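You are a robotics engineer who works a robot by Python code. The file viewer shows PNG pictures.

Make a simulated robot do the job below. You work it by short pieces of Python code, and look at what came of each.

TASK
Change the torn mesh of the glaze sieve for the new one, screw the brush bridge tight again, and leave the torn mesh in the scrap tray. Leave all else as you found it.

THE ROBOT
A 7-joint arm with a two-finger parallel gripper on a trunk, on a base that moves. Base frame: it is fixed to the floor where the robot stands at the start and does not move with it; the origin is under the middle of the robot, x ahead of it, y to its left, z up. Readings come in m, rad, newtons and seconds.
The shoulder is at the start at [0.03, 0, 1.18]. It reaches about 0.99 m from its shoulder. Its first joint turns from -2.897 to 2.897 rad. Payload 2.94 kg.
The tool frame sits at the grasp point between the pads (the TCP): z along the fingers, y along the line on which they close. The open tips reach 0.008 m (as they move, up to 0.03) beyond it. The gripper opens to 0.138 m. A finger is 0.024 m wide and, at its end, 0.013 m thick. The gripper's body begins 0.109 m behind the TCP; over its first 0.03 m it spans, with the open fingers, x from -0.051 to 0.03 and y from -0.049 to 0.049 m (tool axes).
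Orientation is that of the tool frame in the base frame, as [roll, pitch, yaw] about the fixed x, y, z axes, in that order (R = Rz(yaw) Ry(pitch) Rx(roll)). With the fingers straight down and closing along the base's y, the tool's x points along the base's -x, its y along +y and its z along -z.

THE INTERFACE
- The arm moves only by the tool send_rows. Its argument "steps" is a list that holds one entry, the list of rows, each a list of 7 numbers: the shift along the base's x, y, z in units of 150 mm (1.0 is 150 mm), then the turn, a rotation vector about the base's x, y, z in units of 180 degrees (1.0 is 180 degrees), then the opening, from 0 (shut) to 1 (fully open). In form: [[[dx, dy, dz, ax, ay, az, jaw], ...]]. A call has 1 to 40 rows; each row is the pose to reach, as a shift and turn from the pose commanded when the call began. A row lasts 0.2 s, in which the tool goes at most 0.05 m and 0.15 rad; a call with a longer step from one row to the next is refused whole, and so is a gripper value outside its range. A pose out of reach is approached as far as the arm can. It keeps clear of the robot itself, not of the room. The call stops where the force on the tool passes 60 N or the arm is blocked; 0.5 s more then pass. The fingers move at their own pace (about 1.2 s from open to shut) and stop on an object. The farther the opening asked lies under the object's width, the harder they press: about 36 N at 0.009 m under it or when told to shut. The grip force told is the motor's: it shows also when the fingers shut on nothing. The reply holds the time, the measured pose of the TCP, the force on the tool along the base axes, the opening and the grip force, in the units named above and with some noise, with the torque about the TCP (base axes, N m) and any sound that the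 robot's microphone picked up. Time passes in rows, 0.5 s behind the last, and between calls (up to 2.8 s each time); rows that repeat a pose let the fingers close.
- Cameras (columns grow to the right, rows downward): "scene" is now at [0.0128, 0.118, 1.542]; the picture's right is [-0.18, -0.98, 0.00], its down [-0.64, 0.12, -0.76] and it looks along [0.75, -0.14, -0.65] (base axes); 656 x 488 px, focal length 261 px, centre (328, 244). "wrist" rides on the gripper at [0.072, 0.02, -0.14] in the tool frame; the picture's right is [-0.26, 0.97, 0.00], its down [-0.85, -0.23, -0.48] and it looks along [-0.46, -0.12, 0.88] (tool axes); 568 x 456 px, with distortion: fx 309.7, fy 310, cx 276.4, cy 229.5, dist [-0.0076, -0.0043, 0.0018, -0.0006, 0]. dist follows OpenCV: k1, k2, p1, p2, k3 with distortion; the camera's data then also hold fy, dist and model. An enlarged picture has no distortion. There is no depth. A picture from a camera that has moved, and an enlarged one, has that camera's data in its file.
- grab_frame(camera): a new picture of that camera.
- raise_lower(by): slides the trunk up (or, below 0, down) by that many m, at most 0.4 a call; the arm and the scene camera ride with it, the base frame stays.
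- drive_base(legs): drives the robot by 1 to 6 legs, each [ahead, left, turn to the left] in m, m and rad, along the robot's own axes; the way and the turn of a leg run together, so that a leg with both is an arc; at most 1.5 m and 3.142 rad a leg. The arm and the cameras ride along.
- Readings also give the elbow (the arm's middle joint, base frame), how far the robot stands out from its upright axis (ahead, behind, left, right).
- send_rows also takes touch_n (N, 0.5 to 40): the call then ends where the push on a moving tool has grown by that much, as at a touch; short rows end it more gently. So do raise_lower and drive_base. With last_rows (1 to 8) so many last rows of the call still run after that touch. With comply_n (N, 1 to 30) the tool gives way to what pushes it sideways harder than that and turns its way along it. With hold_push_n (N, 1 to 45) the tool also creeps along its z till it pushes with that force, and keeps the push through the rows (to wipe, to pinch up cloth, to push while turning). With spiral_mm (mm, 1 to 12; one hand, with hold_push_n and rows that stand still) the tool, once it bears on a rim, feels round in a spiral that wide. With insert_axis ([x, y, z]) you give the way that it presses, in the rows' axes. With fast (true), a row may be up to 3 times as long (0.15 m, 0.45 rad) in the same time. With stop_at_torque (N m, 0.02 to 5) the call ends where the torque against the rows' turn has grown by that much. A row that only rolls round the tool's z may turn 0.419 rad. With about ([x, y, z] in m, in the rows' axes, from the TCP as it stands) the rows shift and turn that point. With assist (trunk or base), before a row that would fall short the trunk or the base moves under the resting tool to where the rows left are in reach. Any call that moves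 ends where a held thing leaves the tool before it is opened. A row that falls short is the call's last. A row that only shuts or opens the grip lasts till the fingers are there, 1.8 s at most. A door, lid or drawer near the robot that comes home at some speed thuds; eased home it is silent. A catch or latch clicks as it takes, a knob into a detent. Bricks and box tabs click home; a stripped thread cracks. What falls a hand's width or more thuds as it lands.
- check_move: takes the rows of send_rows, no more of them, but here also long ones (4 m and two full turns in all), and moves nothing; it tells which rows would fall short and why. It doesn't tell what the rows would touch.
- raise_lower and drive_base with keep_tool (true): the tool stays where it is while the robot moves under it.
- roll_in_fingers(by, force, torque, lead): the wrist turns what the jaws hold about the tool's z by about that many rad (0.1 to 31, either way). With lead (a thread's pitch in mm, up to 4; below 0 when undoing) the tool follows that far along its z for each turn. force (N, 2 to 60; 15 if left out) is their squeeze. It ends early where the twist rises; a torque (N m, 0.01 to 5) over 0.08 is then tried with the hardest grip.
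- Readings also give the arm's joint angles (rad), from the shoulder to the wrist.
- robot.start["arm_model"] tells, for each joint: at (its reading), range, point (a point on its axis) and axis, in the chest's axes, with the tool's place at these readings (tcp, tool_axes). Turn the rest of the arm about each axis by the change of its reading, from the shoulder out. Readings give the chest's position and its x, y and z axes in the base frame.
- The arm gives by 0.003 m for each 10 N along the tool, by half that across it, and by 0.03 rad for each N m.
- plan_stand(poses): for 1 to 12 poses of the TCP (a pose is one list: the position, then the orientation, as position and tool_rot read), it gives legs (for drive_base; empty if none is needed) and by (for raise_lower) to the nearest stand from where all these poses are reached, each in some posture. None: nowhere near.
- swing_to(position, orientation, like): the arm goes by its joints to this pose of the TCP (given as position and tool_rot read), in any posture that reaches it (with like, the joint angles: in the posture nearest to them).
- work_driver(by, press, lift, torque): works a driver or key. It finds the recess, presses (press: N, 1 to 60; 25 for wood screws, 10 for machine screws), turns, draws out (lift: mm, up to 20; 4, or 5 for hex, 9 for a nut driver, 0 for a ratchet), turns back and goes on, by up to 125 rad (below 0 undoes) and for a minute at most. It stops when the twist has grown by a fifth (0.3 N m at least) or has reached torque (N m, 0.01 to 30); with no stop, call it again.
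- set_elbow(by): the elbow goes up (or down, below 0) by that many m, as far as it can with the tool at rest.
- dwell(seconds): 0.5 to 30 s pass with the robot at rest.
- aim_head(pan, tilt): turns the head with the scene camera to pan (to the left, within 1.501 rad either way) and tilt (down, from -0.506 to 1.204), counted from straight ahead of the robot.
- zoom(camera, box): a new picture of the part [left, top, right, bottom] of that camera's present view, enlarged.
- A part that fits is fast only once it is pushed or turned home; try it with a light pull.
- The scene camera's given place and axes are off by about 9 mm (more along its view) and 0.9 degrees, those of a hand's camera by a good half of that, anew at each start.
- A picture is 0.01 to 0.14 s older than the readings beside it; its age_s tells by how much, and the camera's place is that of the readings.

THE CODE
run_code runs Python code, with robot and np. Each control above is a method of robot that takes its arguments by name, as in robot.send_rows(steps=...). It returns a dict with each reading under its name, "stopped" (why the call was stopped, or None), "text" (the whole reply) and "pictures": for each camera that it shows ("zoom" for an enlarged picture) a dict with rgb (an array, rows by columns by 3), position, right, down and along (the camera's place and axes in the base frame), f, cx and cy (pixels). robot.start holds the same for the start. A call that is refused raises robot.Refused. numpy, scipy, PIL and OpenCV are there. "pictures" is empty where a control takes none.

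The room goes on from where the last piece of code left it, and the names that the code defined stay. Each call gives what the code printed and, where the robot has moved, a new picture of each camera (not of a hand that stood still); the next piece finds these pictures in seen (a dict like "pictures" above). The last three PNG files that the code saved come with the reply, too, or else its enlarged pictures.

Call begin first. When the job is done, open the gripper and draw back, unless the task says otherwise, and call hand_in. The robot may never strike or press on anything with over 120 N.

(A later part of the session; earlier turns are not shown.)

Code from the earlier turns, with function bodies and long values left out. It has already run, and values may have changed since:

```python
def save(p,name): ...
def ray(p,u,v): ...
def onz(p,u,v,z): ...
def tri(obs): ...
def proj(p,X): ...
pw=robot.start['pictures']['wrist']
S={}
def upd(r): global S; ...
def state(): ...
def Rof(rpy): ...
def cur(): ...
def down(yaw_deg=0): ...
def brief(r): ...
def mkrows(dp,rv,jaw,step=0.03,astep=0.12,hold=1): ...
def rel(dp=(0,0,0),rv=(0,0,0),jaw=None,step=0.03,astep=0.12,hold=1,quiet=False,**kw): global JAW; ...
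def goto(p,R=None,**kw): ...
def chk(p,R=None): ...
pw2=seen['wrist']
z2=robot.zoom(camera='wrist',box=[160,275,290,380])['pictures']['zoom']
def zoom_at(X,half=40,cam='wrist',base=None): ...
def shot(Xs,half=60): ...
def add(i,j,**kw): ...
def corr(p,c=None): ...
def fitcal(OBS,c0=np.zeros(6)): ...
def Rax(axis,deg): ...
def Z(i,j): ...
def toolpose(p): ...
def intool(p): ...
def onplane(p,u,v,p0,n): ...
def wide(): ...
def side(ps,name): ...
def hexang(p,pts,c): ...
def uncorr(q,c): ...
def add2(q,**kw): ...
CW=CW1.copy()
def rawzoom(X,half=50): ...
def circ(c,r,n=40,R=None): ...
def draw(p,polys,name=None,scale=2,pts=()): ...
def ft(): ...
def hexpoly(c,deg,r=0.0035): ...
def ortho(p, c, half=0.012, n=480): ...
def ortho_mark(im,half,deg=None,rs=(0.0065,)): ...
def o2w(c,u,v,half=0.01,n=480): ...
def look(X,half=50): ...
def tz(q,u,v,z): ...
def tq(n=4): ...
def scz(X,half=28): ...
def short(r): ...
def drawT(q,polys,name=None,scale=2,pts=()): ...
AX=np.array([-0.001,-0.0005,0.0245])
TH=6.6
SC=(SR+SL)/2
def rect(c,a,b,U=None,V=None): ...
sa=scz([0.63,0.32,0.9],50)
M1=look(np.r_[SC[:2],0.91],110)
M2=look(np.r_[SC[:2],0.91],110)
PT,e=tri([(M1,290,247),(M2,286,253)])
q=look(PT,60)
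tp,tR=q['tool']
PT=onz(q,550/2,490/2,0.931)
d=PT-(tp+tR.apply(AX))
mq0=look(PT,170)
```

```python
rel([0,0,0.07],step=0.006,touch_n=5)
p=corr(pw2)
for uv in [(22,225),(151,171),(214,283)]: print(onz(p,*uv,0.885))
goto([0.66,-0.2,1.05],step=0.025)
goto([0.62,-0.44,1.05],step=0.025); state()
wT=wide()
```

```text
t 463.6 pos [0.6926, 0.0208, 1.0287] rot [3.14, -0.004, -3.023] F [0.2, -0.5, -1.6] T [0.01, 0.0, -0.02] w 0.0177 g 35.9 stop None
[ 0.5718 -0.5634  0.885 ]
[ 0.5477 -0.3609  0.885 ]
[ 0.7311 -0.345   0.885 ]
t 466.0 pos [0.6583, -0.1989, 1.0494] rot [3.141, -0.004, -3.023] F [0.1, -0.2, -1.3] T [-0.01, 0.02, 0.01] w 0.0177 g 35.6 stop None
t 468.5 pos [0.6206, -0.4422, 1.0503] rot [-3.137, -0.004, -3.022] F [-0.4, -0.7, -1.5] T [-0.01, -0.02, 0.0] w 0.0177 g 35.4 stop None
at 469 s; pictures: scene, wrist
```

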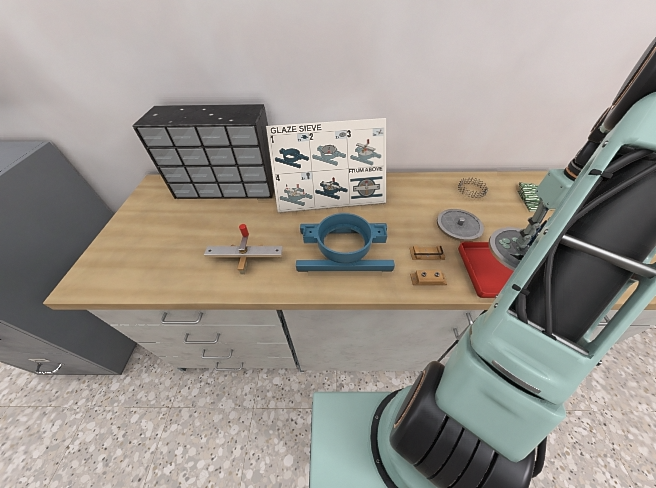

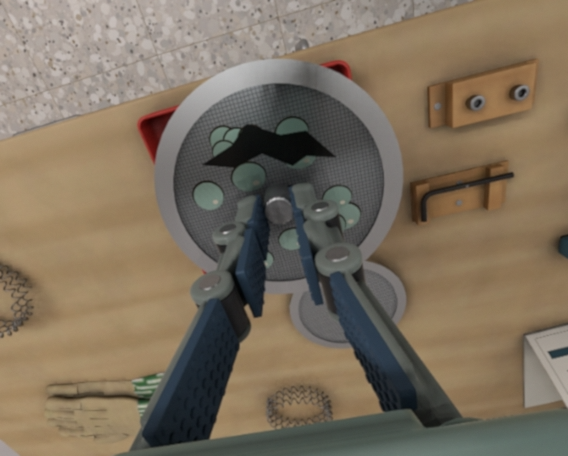

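```python
p=corr(pw2); p0=corr(pw)
a=tri([(p,22,225),(wT,137,118)]); b=tri([(p,151,171),(wT,350,60),(p0,216,307)]); c_=tri([(p,214,284),(p0,263,391)]); print(a,b,c_)
zr=0.885
A_=onz(wT,137,118,zr);B_=onz(wT,350,60,zr);C_=onz(p,214,284,zr); print(A_,B_,C_,onz(p0,163,419,zr),onz(p0,263,391,zr),onz(p0,216,307,zr))
ps=seen['scene']
for uv in [(459,243),(522,242),(553,292),(479,293)]: print(onz(ps,*uv,zr))
```

```text
(array([ 0.5728, -0.5715,  0.8775]), [0.001, 0.001]) (array([ 0.5505, -0.3677,  0.8665]), [0.002, 0.0009, 0.0016]) (array([ 0.7346, -0.3465,  0.8823]), [0.0003, 0.0003])
[ 0.5712 -0.5684  0.885 ] [ 0.5505 -0.3706  0.885 ] [ 0.7328 -0.3457  0.885 ] [ 0.7611 -0.5433  0.885 ] [ 0.7306 -0.345   0.885 ] [ 0.5337 -0.3577  0.885 ]
[ 0.7545 -0.3619  0.885 ]
[ 0.783  -0.5697  0.885 ]
[ 0.5944 -0.5864  0.885 ]
[ 0.567  -0.3777  0.885 ]
at 469 s; pictures: none, as the robot has not moved
```

```python
goto([0.651,-0.457,1.0],step=0.025)
goto([0.651,-0.457,0.945],step=0.01,touch_n=3)
```

```text
t 470.0 pos [0.6512, -0.4557, 1.0002] rot [-3.137, -0.004, -3.022] F [-0.2, -0.5, -1.5] T [-0.01, -0.03, -0.01] w 0.0177 g 35.8 stop None
t 472.6 pos [0.652, -0.4575, 0.9466] rot [-3.137, -0.004, -3.022] F [0.7, -0.7, -2.2] T [0.01, -0.01, -0.02] w 0.0177 g 35.5 stop None
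at 473 s; pictures: scene, wrist
```

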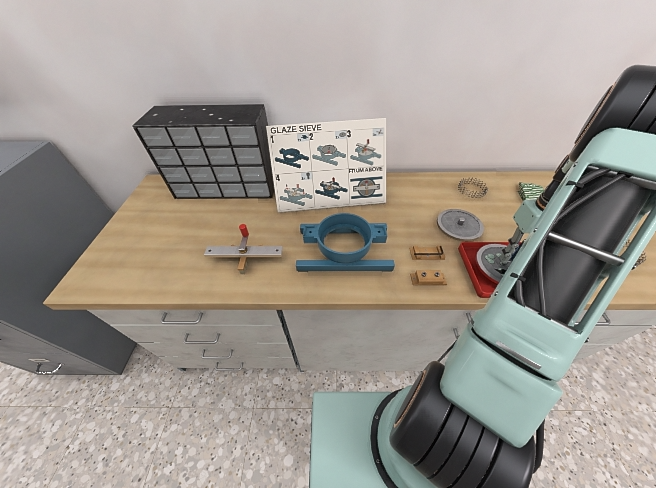

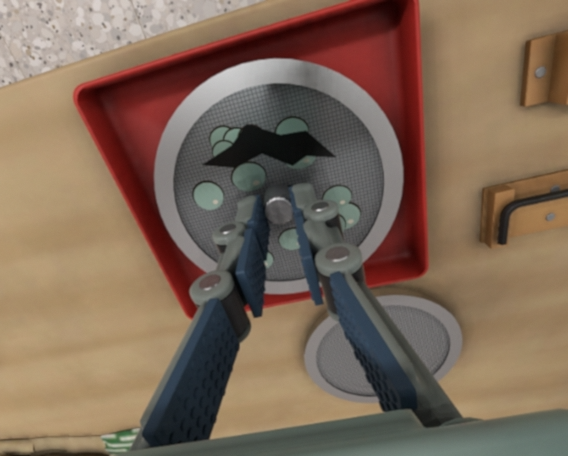

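```python
rel([0,0,-0.05],step=0.002,hold=0,touch_n=3); print(tq(2))
if S['position'][2]<0.915:
    rel(jaw=0.24,hold=1)
    rel([0,0,0.07],step=0.015); state(); wa=wide(); save(wa,'a.png')
    print(onz(wa,330,300,0.888))
    print(chk([0.82,-0.37,0.90]))
```

```text
t 476.2 pos [0.6526, -0.4564, 0.9197] rot [-3.14, -0.003, -3.023] F [-1.1, 0.2, 0.4] T [-0.02, -0.03, 0.02] w 0.0177 g 35.9 stop stopped in row 16: the force on the tool changed by as much as was asked; the commanded pose now lies on the row's line, as far along as the tool got
(array([ 0.5, -0.2,  0.1]), array([-0.02 , -0.005,  0.015]))
at 477 s; pictures: scene, wrist
```

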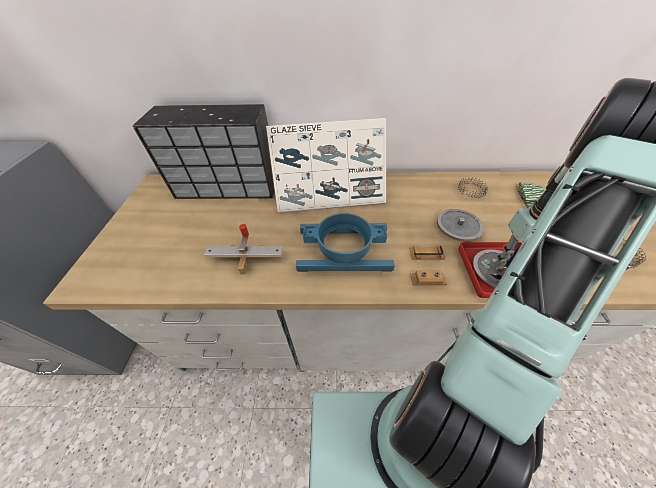

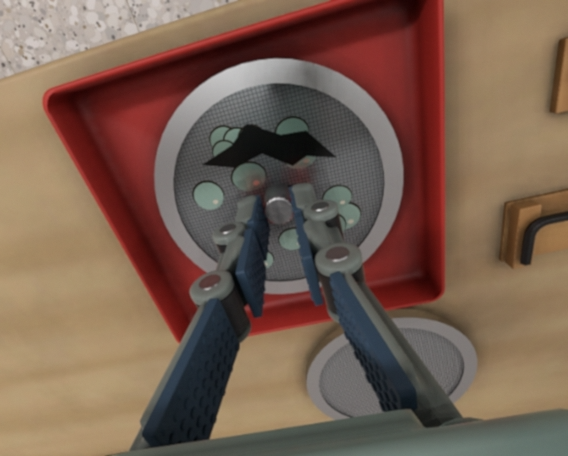

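```python
rel(jaw=0.24,hold=1)
rel([0,0,0.07],step=0.015); state(); wa=wide(); save(wa,'a.png')
print(chk([0.82,-0.37,0.915]))
goto([0.76,-0.37,1.0],jaw=0.3); state(); N1=look([0.83,-0.37,0.89],100); save(N1,'b.png')
```

```text
t 478.0 pos [0.6526, -0.4564, 0.9197] rot [-3.141, -0.002, -3.021] F [0.1, 0.3, -0.4] T [-0.03, 0.0, 0.01] w 0.0329 g 0.0 stop None
t 479.7 pos [0.6517, -0.4573, 0.9892] rot [-3.141, -0.002, -3.021] F [0.2, -0.8, 0.3] T [0.0, 0.01, 0.01] w 0.0329 g 0.1 stop None
every row is in reach
t 481.9 pos [0.7593, -0.3707, 1.0005] rot [-3.139, -0.004, -3.024] F [0.7, -0.6, -0.1] T [0.01, 0.0, 0.05] w 0.041 g 0.0 stop None
at 482 s; pictures: scene, wrist, a.png, b.png
```

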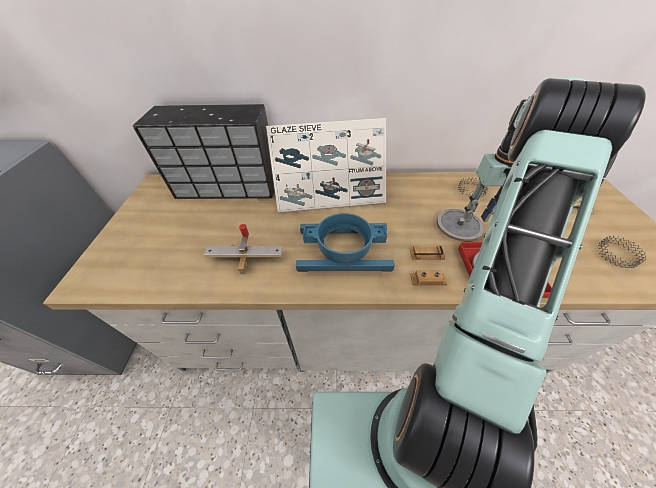

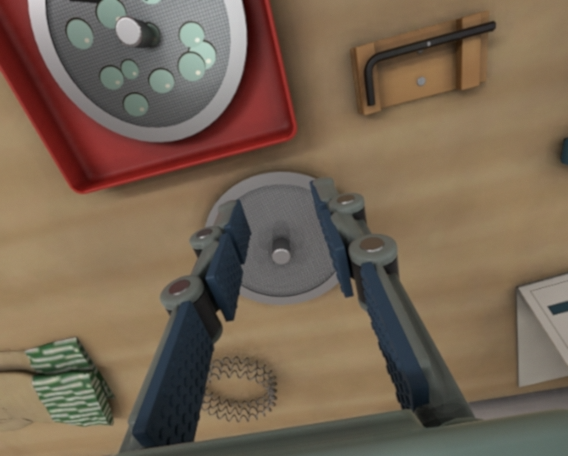

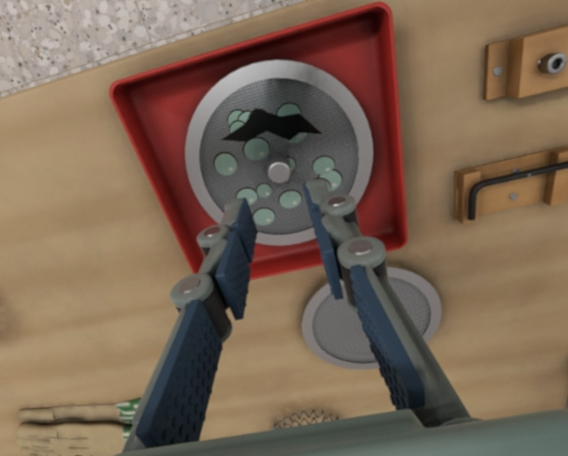

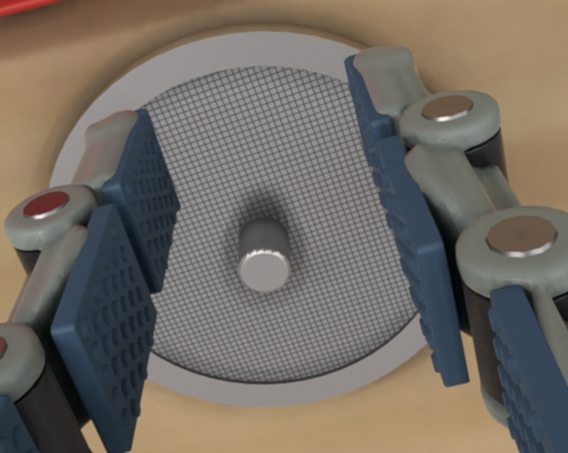

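```python
NP=onz(N1,264,272,0.899); print(NP)
goto([NP[0],NP[1],0.96],down(TH),jaw=0.24); state()
q=look(NP,60); tp,tR=q['tool']; print(tp,S['position'],S['joint angles'])
draw(q,[circ(NP,0.009),circ(np.r_[tp[:2],NP[2]],0.009)],'a.png')
```

```text
[ 0.8403 -0.3787  0.899 ]
t 483.7 pos [0.8406, -0.378, 0.9619] rot [3.14, 0.0, -3.028] F [0.5, 0.0, 0.5] T [0.0, -0.01, -0.02] w 0.0329 g 0.1 stop None
[ 0.8414 -0.3788  0.9606] [0.8417, -0.3773, 0.9594] [0.464, 1.297, -0.059, 0.408, 0.058, 1.436, -0.482]
at 484 s; pictures: scene, wrist, a.png
```

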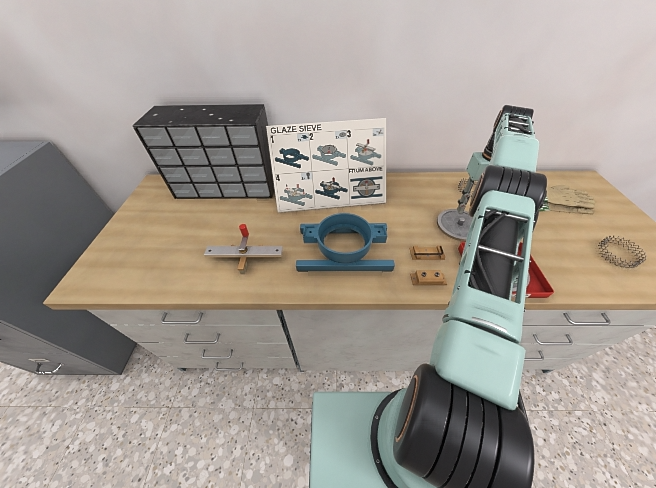

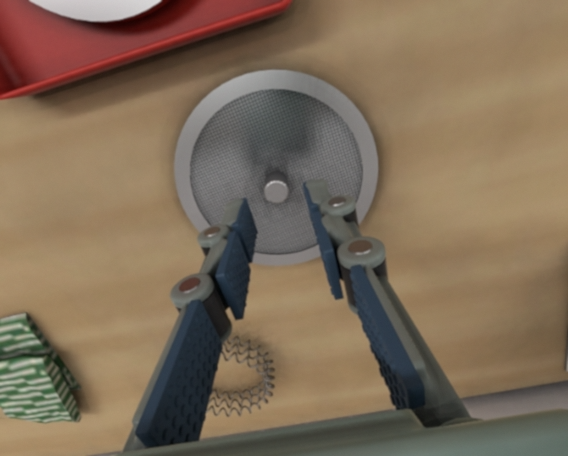

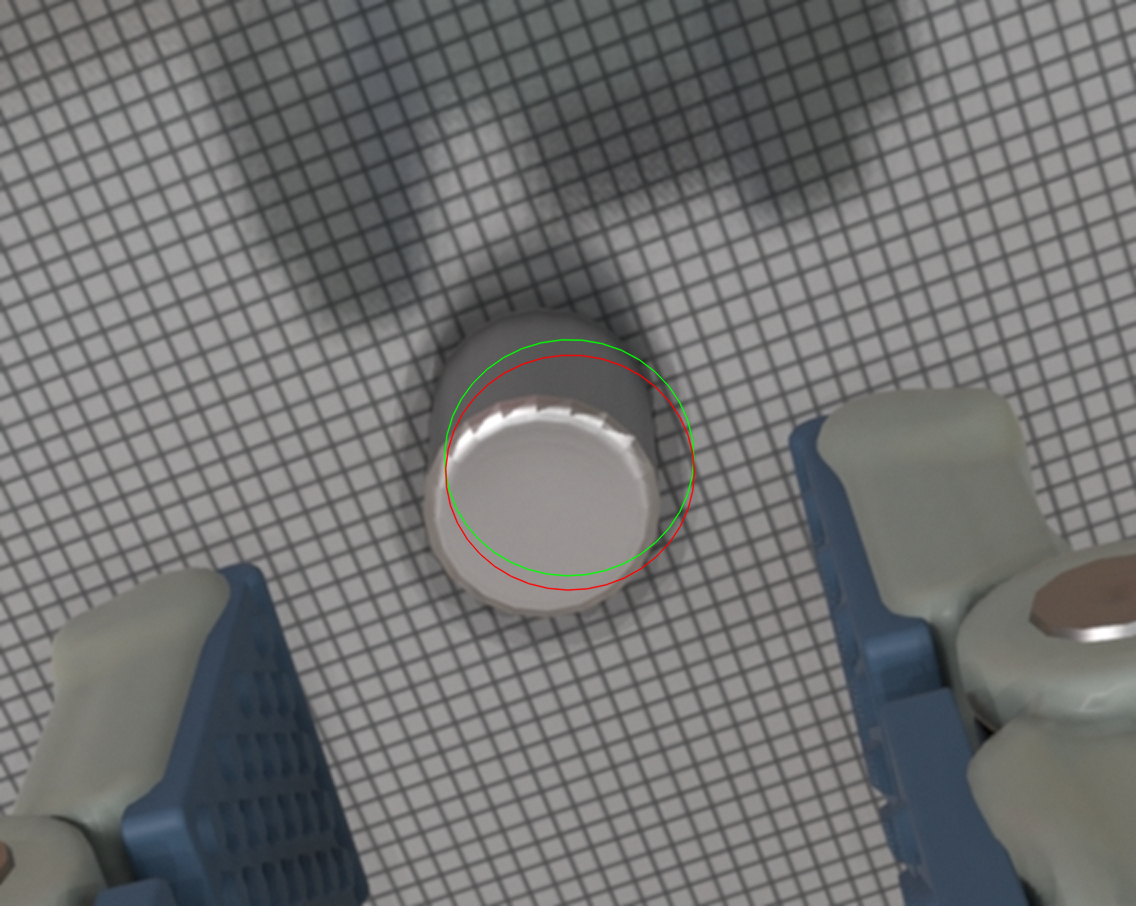

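```python
print(tri([(N1,264,272),(q,542/2,510/2)]))
z2c=corr(z2)
print(tri([(N1,264,272),(q,542/2,510/2),(z2c,258,285)]))
wN=corr(seen['wrist']); print(onz(wN,175,165,0.87),np.linalg.norm(onz(wN,175,165,0.87)-onz(wN,378,165,0.87)))
print('old',np.linalg.norm(onz(M1,76,200,0.912)-onz(M1,503,200,0.912)))
print('torn in tray',tri([(wa,279,172),(corr(uncorr(N1,CW)),*proj(N1,[0,0,0]))]) if False else '')
goto([NP[0]-0.005,NP[1],0.955],down(TH+80)); state()
q2=look(NP,60); save(q2,'a.png')
```

```text
(array([ 0.8493, -0.3808,  0.8851]), [0.0011, 0.0011])
(array([ 0.8506, -0.3807,  0.8827]), [0.0009, 0.0014, 0.0005])
[ 0.8226 -0.4551  0.87  ] 0.15313549714351216
old 0.15422414479662136
torn in tray 
t 487.1 pos [0.8341, -0.3784, 0.9549] rot [3.139, 0.002, -1.633] F [-0.5, -0.2, 0.2] T [-0.02, 0.01, 0.01] w 0.0329 g 0.1 stop None
at 488 s; pictures: scene, wrist, a.png
```

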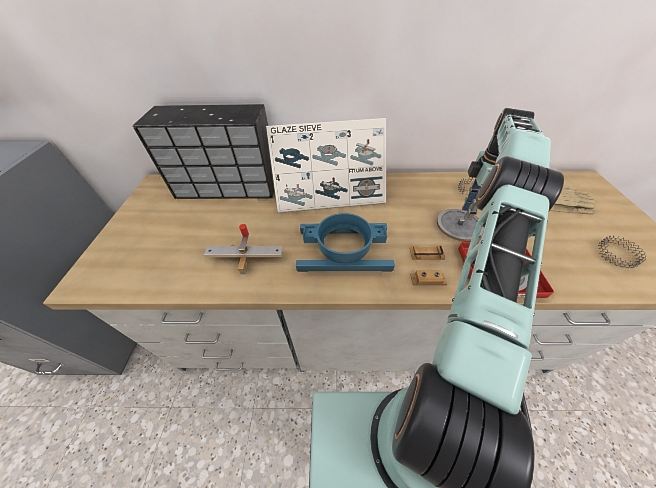

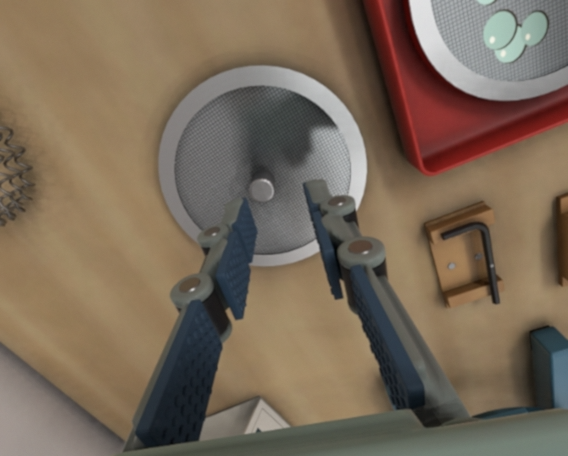

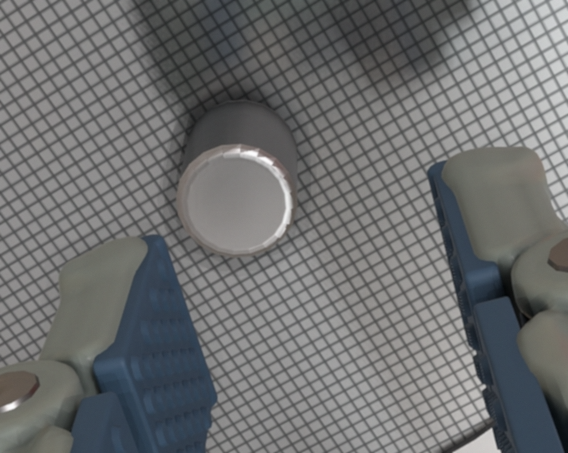

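```python
NP,e=tri([(N1,264,272),(q,542/2,510/2),(q2,237,200)]); print(NP,e)
print(chk([NP[0],NP[1],NP[2]+0.017],down(TH)))
goto([NP[0],NP[1],0.935],down(TH)); state()
q=look(NP,60); tp,tR=q['tool']; print(tp,S['position'],S['joint angles'])
draw(q,[circ(NP,0.009),circ(np.r_[tp[:2],NP[2]],0.009)],'a.png')
```

```text
[ 0.8476 -0.3808  0.8876] [0.0013, 0.0011, 0.0007]
every row is in reach
t 490.7 pos [0.8462, -0.3809, 0.9351] rot [-3.14, -0.001, -3.025] F [0.2, -0.7, 0.4] T [-0.01, 0.01, 0.0] w 0.0329 g 0.1 stop None
[ 0.8453 -0.3818  0.9354] [0.8461, -0.381, 0.935] [0.471, 1.422, -0.056, 0.199, 0.052, 1.518, -0.482]
at 491 s; pictures: scene, wrist, a.png
```

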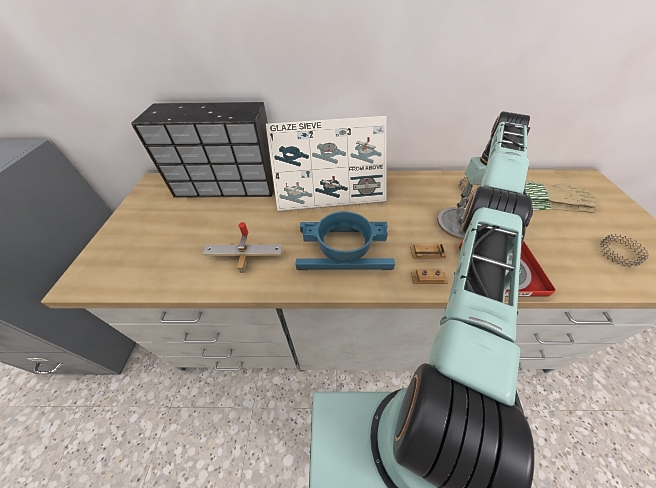

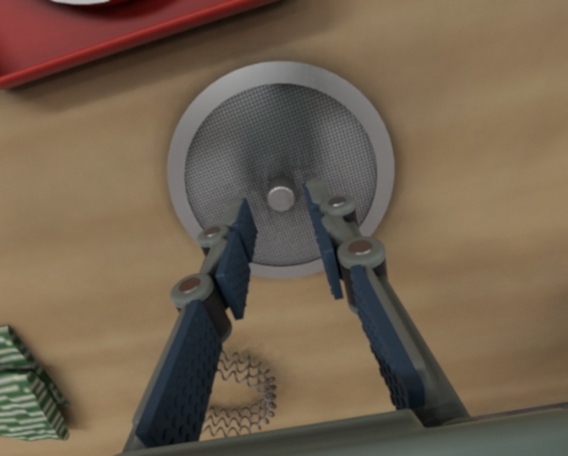

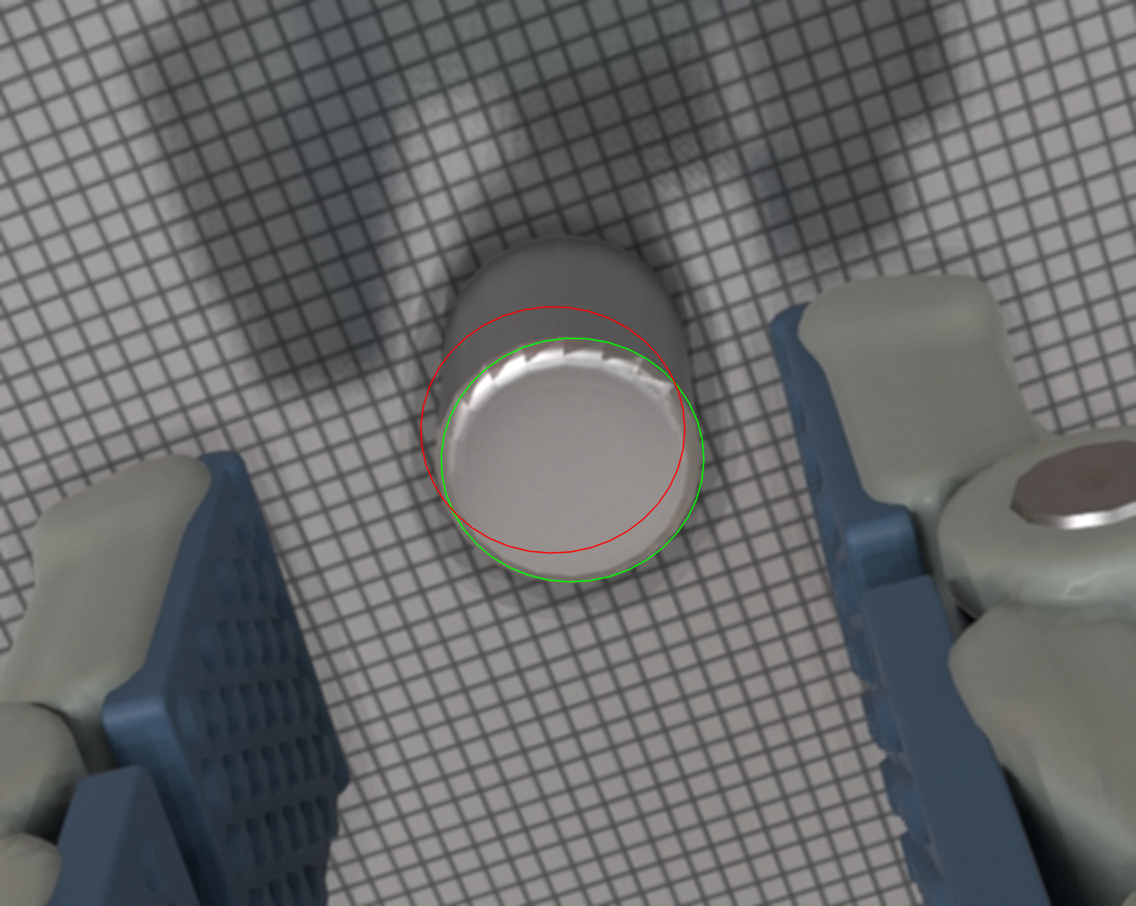

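```python
d=onz(q,570/2,462/2,NP[2])-(tp+tR.apply(AX)); d[2]=0.9045-0.9352; print(d)
rel(d,step=0.003,touch_n=4)
rel(jaw=0.0,hold=1); print(tq(2)); print(S['position'])
NG=cur(); nq0=look(NP,170)
rel([-0.003,0,0.03],step=0.004); print(tq(2))
rel([-0.06,0.02,0.09],step=0.02)
side([mq0,nq0],'a.png')
```

```text
[ 0.0013  0.0013 -0.0307]
t 492.0 pos [0.8461, -0.381, 0.9348] rot [-3.14, -0.001, -3.025] F [-0.5, -0.4, 0.3] T [-0.02, 0.03, -0.01] w 0.0329 g 0.0 stop None
t 493.0 pos [0.8461, -0.381, 0.9348] rot [-3.14, -0.001, -3.025] F [-0.8, 0.3, 0.6] T [0.01, 0.01, -0.01] w 0.0 g 28.5 stop None
(array([ 0.1,  0.1, -0.3]), array([-0.01,  0.  ,  0.  ]))
[0.8461, -0.381, 0.9348]
t 496.2 pos [0.8422, -0.3811, 0.9646] rot [-3.14, -0.001, -3.025] F [0.0, -0.4, 0.2] T [-0.01, 0.01, -0.02] w 0.0 g 28.3 stop None
(array([-0.1, -0. ,  0.1]), array([-0.025,  0.005, -0.005]))
t 499.1 pos [0.7843, -0.3616, 1.0546] rot [-3.14, -0.001, -3.025] F [-1.1, -1.3, 0.0] T [-0.05, -0.02, 0.02] w 0.0 g 28.3 stop None
at 499 s; pictures: scene, wrist, a.png
```

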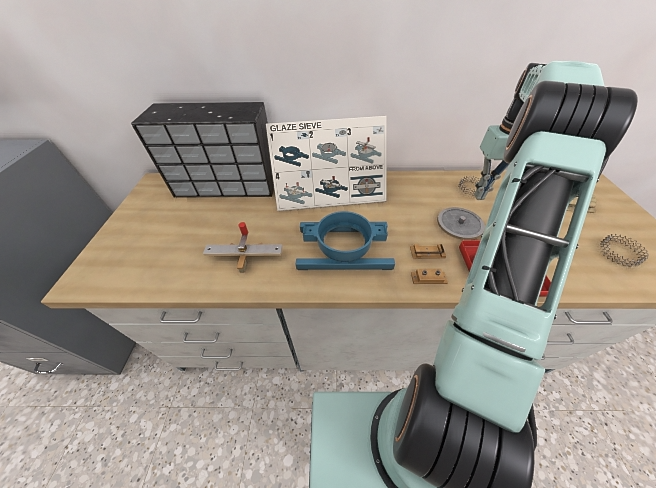

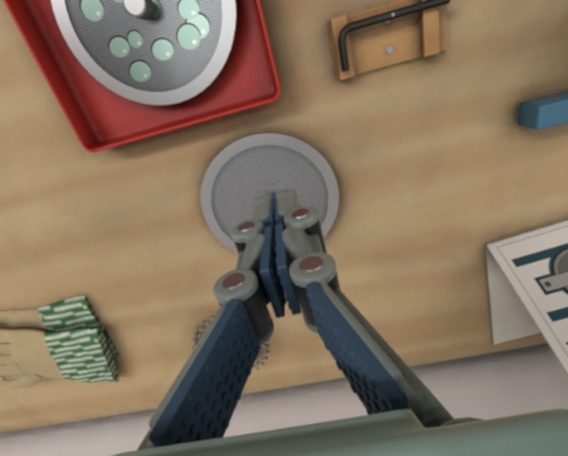

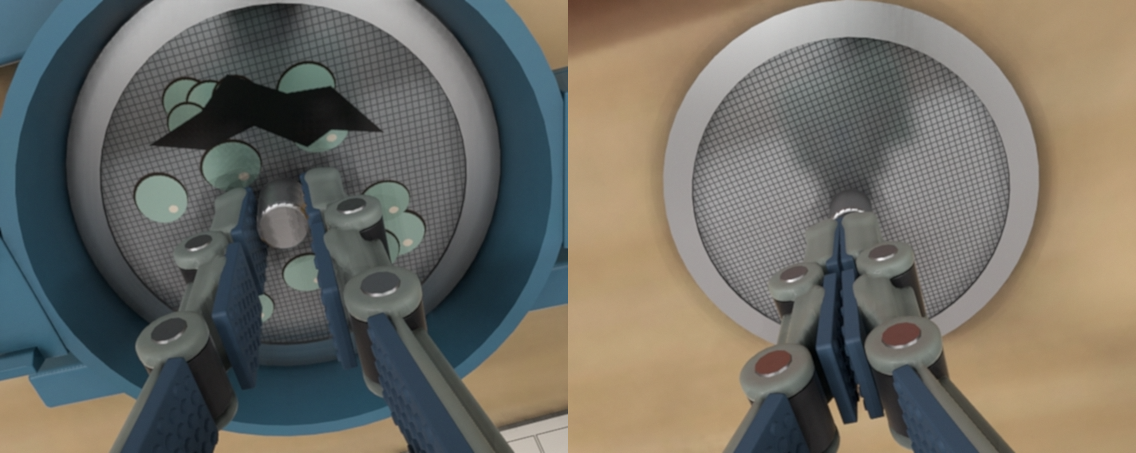

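```python
r=upd(robot.drive_base(legs=[[0.025,-0.03,0]],keep_tool=True)); print(r['text'])
goto([NP[0],NP[1],0.97],down(TH),jaw=0.24)
goto([NP[0],NP[1],0.935],down(TH)); state()
q=look(NP,60); tp,tR=q['tool']; print(tp,S['position'],S['joint angles'])
draw(q,[circ(NP,0.009),circ(np.r_[tp[:2],NP[2]],0.009)],'a.png')
```

```text
time: 500.6
position: [0.7843, -0.3607, 1.0537]
tool_rot: [-3.14, -0.001, -3.025]
force: [0.4, 0.2, 0.9]
ft_torque: [0.0, -0.01, -0.01]
width: 0.0
grip_force: 28.7
joint angles: [0.438, 0.752, -0.033, 1.161, 0.023, 1.227, -0.469]
elbow: [0.4605, -0.2418, 1.4114]
trunk travel left (down, up): [-0.392, 0.061]
robot x, y, heading: [0.1789, -0.1604, 0.117]
stands out: [0.63, 0.283, 0.283, 0.318]
chest position: [0.1774, -0.1596, 1.1729]
chest axes: [[0.9932, 0.1168, 0.0002], [-0.1168, 0.9932, -0.0001], [-0.0002, 0.0001, 1.0]]
head pan, tilt: [-0.002, 0.852]
t 502.0 pos [0.8472, -0.3824, 0.97] rot [-3.14, -0.001, -3.025] F [0.0, 0.1, -0.6] T [0.02, -0.02, -0.01] w 0.0328 g 0.0 stop None
t 502.8 pos [0.8469, -0.3796, 0.937] rot [-3.14, -0.001, -3.025] F [0.7, -0.3, -0.2] T [-0.04, 0.01, 0.02] w 0.0328 g 0.0 stop None
[ 0.848  -0.3787  0.9378] [0.847, -0.3795, 0.9371] [0.44, 1.112, -0.03, 0.822, 0.026, 1.206, -0.461]
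at 503 s; pictures: scene, wrist, a.png
```

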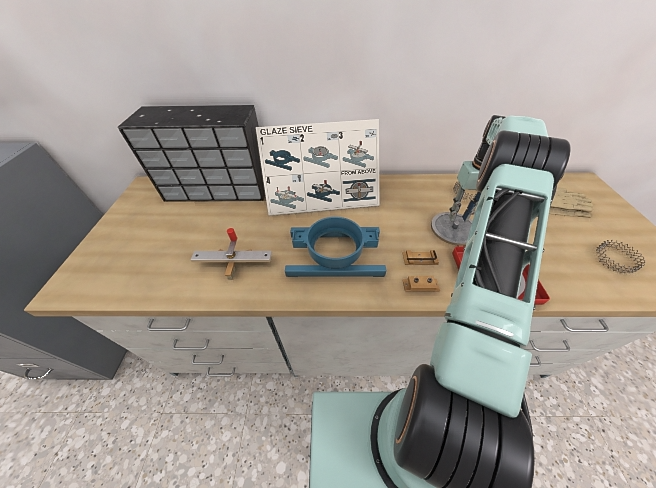

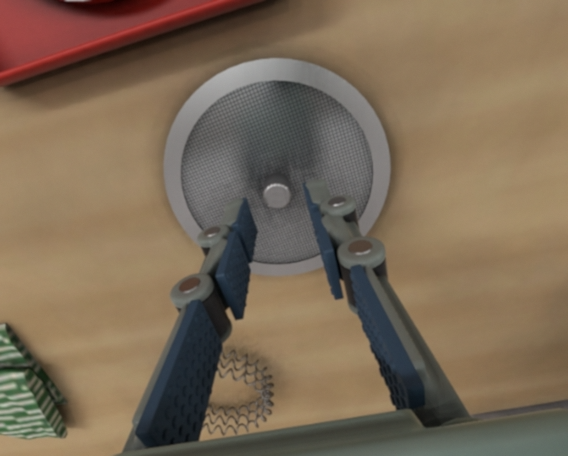

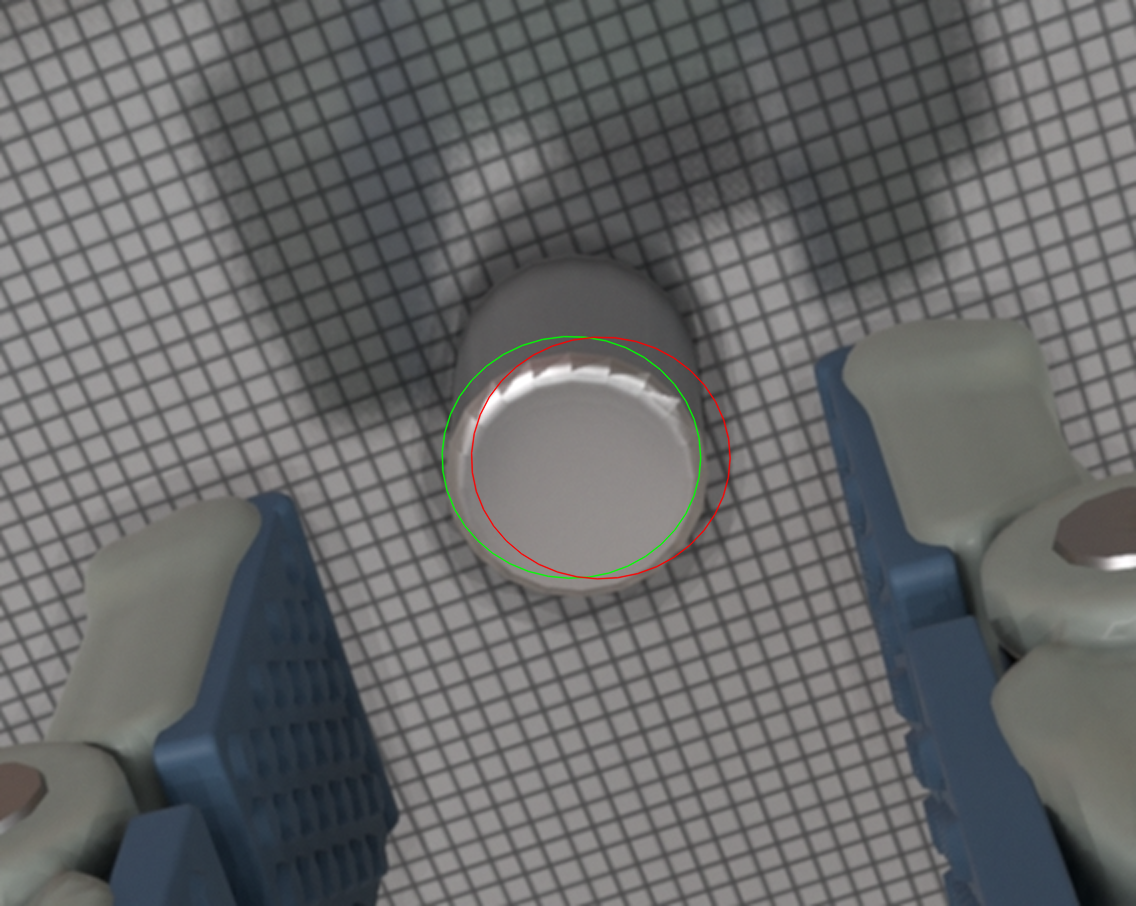

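```python
d=onz(q,576/2,477/2,NP[2])-(tp+tR.apply(AX)); d[2]=0.9045-0.9372; print(d)
rel(d,step=0.003,touch_n=4)
assert S['position'][2]<0.91, S['text']
rel(jaw=0.0,hold=1); print(tq(2)); print(S['position'])
NG=cur(); nq0=look(NP,170)
rel([0,0,0.03],step=0.004); print(tq(2))
rel([-0.06,0.02,0.1],step=0.02)
side([mq0,nq0],'a.png')
```

```text
[-0.     -0.0014 -0.0327]
t 505.9 pos [0.8476, -0.3815, 0.9024] rot [-3.14, -0.001, -3.025] F [0.0, 0.7, -0.6] T [0.01, 0.01, -0.02] w 0.0328 g 0.1 stop None
t 506.9 pos [0.8477, -0.3815, 0.9023] rot [-3.14, -0.001, -3.025] F [0.7, -0.1, 0.7] T [0.0, -0.02, 0.04] w 0.0181 g 36.1 stop None
(array([-0. ,  0.3, -0.1]), array([ 0.01 , -0.015, -0.005]))
[0.8477, -0.3815, 0.9023]
t 509.8 pos [0.8479, -0.3802, 0.9321] rot [-3.14, -0.001, -3.025] F [0.8, 0.4, -0.9] T [0.01, 0.02, -0.01] w 0.0181 g 35.8 stop None
(array([-0. , -0.1, -1.6]), array([0.01, 0.  , 0.  ]))
t 512.7 pos [0.787, -0.3593, 1.0313] rot [-3.14, -0.001, -3.025] F [-0.2, 0.5, -1.5] T [0.0, 0.0, -0.02] w 0.0181 g 36.4 stop None
at 513 s; pictures: scene, wrist, a.png
```

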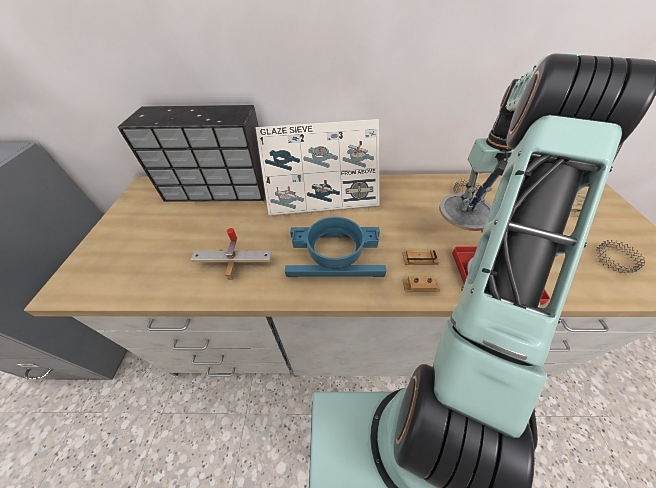

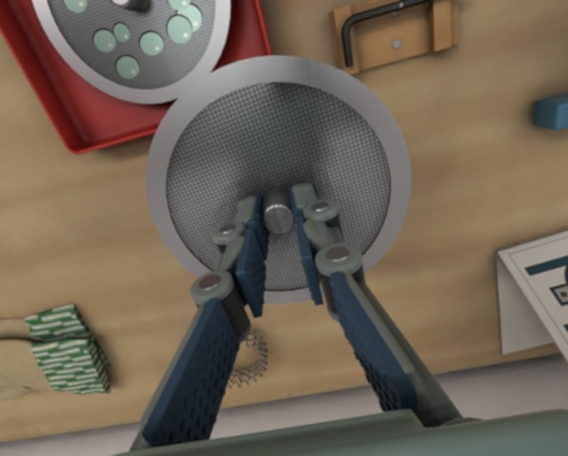

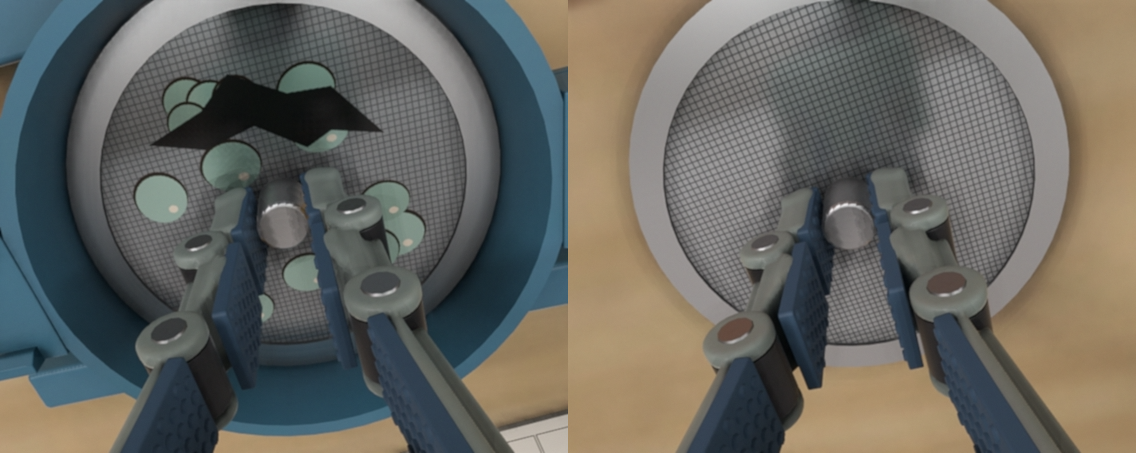

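```python
save(scz(SC-[0,0,0.04],50),'a.png')
goto([0.70,-0.15,1.04],step=0.03)
goto([0.6925,0.0205,1.04],down(TH),step=0.03)
goto([0.6925,0.0205,1.005],step=0.01); state()
q=look(np.array([0.6925,0.0205,0.95]),220); tp,tR=q['tool']; print(tp,S['position'])
cS=np.array([0.6918,0.0205,0.9445])
draw(q,[circ(cS,0.086,80),circ(cS,0.080,80),circ(np.r_[0.7037,-0.085,0.9445],0.004),circ(np.r_[0.6792,0.1258,0.9445],0.004)],'b.png')
```

```text
t 514.9 pos [0.7024, -0.1527, 1.0412] rot [3.139, 0.002, -3.025] F [0.1, 0.0, -1.9] T [0.04, 0.0, 0.03] w 0.0181 g 35.9 stop None
t 516.7 pos [0.6935, 0.0229, 1.0404] rot [3.137, 0.002, -3.026] F [-0.8, 0.0, -2.2] T [0.01, 0.0, 0.01] w 0.0181 g 35.4 stop None
t 517.9 pos [0.6906, 0.0178, 1.0052] rot [3.14, 0.002, -3.025] F [-0.2, 0.1, -1.1] T [0.04, -0.01, 0.02] w 0.0181 g 36.0 stop None
[0.6909 0.0178 1.0047] [0.6905, 0.0181, 1.0055]
at 518 s; pictures: scene, wrist, a.png, b.png
```

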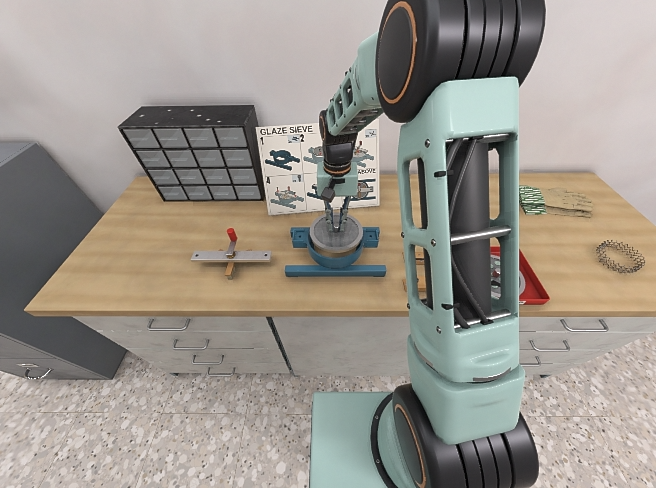

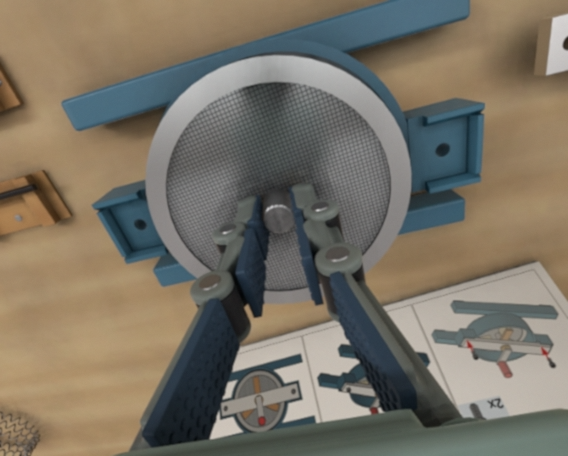

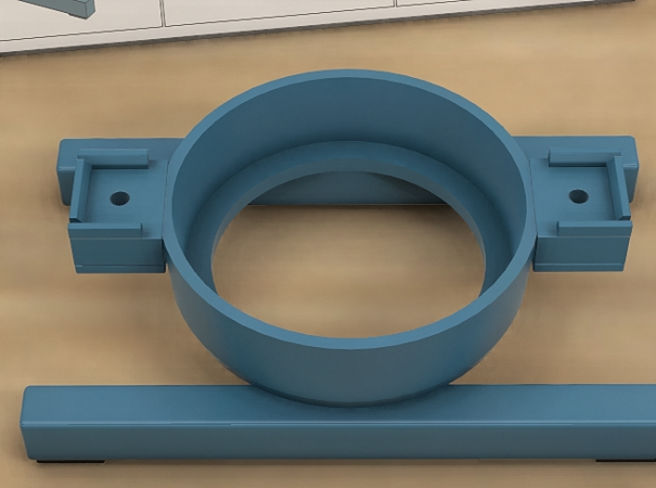

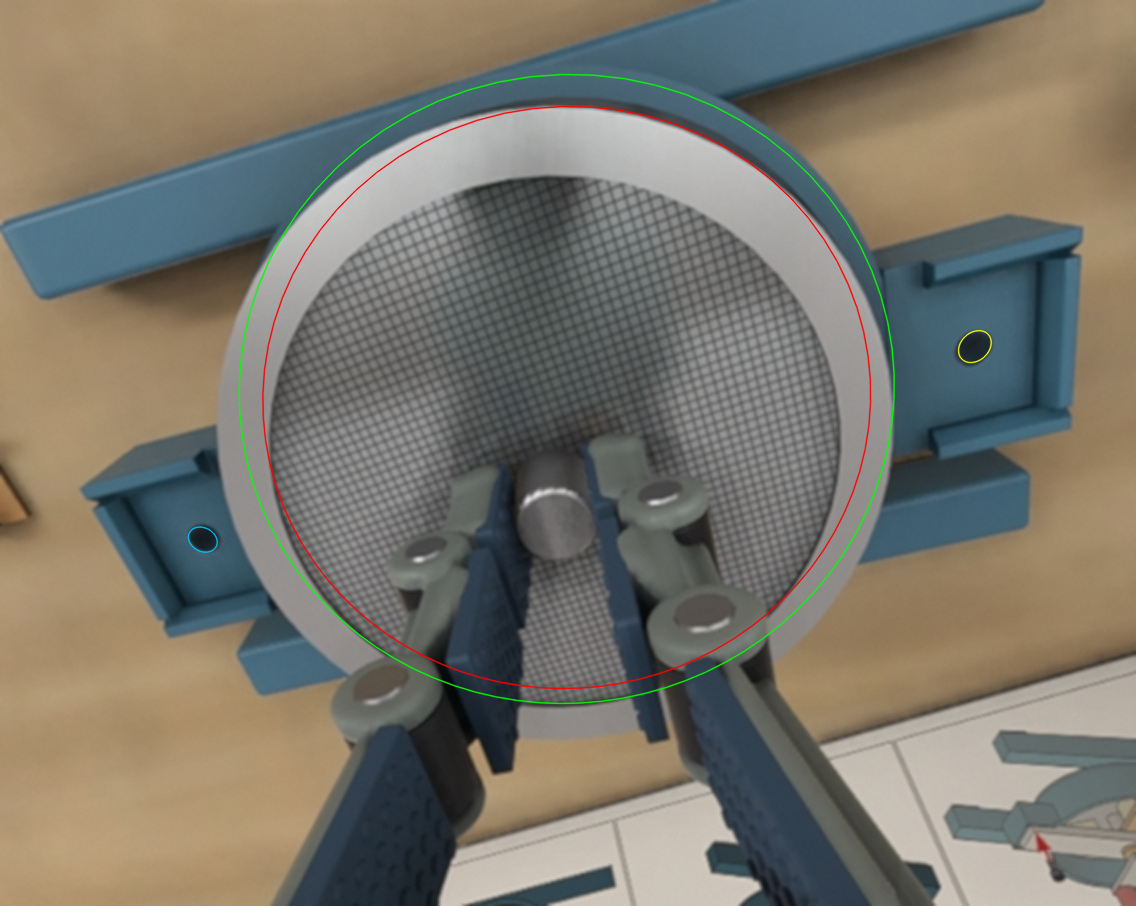

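```python
pT=tz(q,555/2,522/2,0.0147); print(pT)
cS=np.array([0.69145,0.0204,0.9445])
d=cS-(tp+tR.apply(pT)); d[2]=-0.008; print(d)
rel(d,step=0.003)
rel([0,0,-0.058],step=0.002,hold=0,touch_n=3); print(tq(2))
q=look(np.array([0.6925,0.0205,0.92]),170); print(q['tool'][0])
side([mq0,q],'a.png'); save(scz(SC-[0,0,0.04],50),'b.png')
```

```text
[ 0.0004 -0.0006  0.0147]
[ 0.0008  0.0032 -0.008 ]
t 519.4 pos [0.6924, 0.0218, 0.9975] rot [3.14, 0.002, -3.025] F [-0.1, -0.3, -1.6] T [-0.04, 0.0, -0.02] w 0.0181 g 35.5 stop None
t 525.2 pos [0.6911, 0.0216, 0.9487] rot [-3.135, 0.002, -3.024] F [1.2, -0.3, -1.9] T [0.01, -0.05, 0.02] w 0.0181 g 35.8 stop stopped in row 26: the force on the tool changed by as much as was asked; the commanded pose now lies on the row's line, as far along as the tool got
(array([ 2.1, -1.3, -0.8]), array([ 0.015, -0.04 , -0.015]))
[0.6916 0.0223 0.9469]
at 526 s; pictures: scene, wrist, a.png, b.png
```

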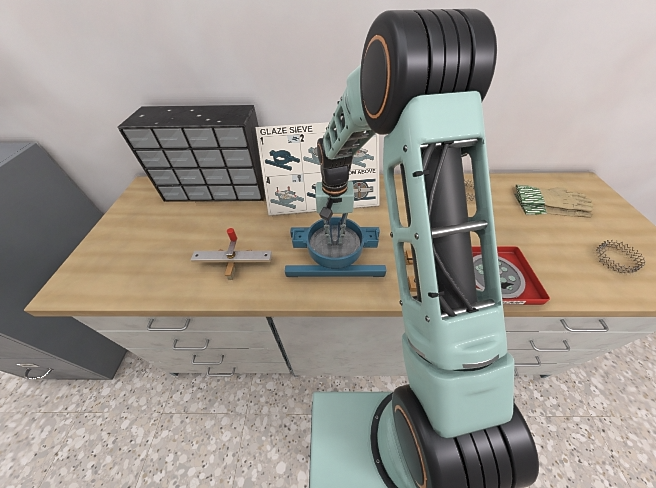

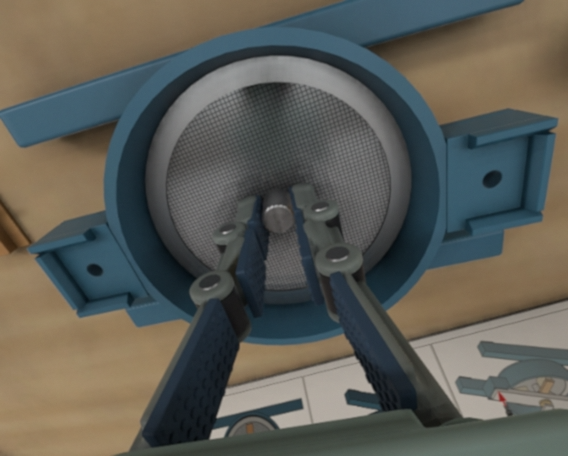

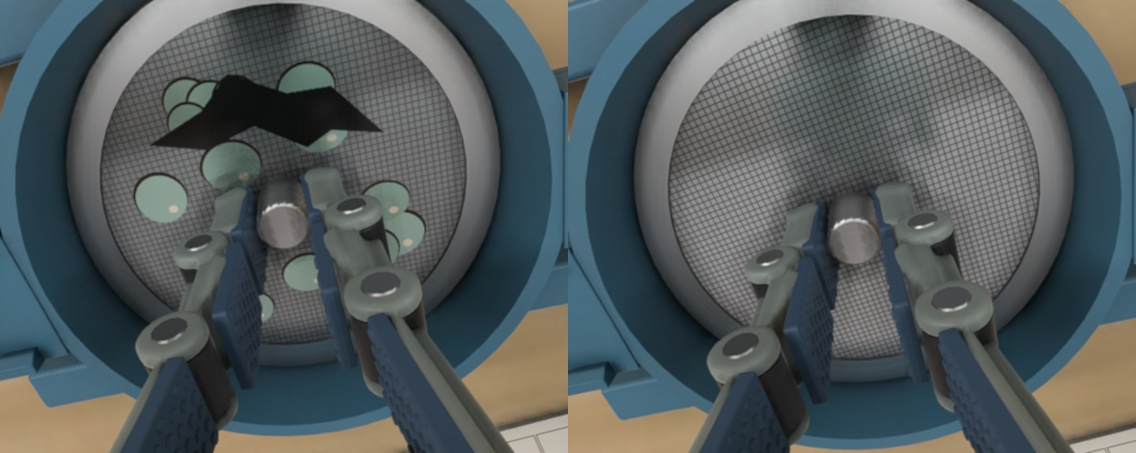

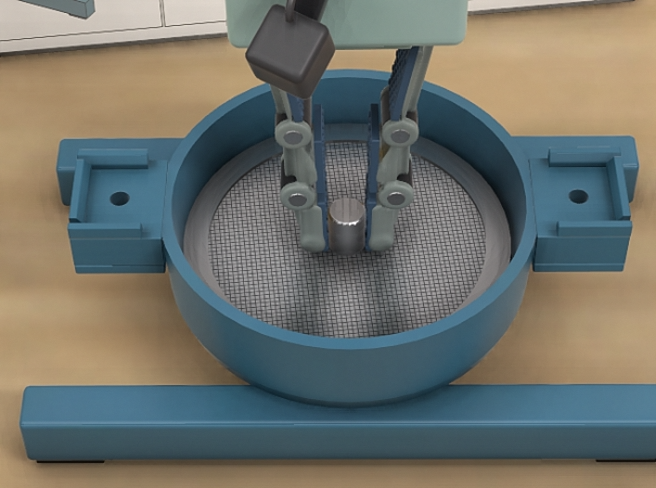

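```python
rel([0.0008,-0.0006,0],hold=1)
rel([0,0,-0.008],step=0.0007,hold=0,touch_n=8); print(tq(3)); print(S['text'])
q=look(np.array([0.6925,0.0205,0.92]),170); print(q['tool'][0])
side([mq0,q],'a.png')
```

```text
t 526.7 pos [0.6912, 0.0219, 0.949] rot [-3.136, 0.001, -3.024] F [0.6, -1.0, -1.4] T [0.0, -0.04, 0.0] w 0.0181 g 35.4 stop None
t 529.3 pos [0.6915, 0.0228, 0.945] rot [-3.138, 0.003, -3.027] F [-0.3, -0.4, 0.3] T [0.1, -0.03, -0.04] w 0.0181 g 36.0 stop stopped in row 10: the force on the tool changed by as much as was asked; the commanded pose now lies on the row's line, as far along as the tool got
(array([-0.1,  0. ,  0. ]), array([ 0.087, -0.037, -0.007]))
time: 530.8
position: [0.6915, 0.0228, 0.945]
tool_rot: [-3.138, 0.003, -3.027]
force: [-0.1, -0.7, -0.5]
mean force: [-0.06, -0.14, -0.16]
ft_torque: [0.11, -0.02, -0.01]
width: 0.0181
grip_force: 35.8
joint angles: [-0.199, 0.646, 0.052, 1.707, -0.049, 0.791, 0.278]
elbow: [0.4374, -0.079, 1.4401]
trunk travel left (down, up): [-0.392, 0.061]
robot x, y, heading: [0.179, -0.1604, 0.117]
stands out: [0.583, 0.283, 0.283, 0.283]
chest position: [0.1778, -0.1591, 1.1732]
chest axes: [[0.9932, 0.1168, 0.0], [-0.1168, 0.9932, 0.0], [0.0, 0.0, 1.0]]
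head pan, tilt: [-0.002, 0.852]
[0.6917 0.0223 0.9445]
at 531 s; pictures: scene, wrist, a.png
```

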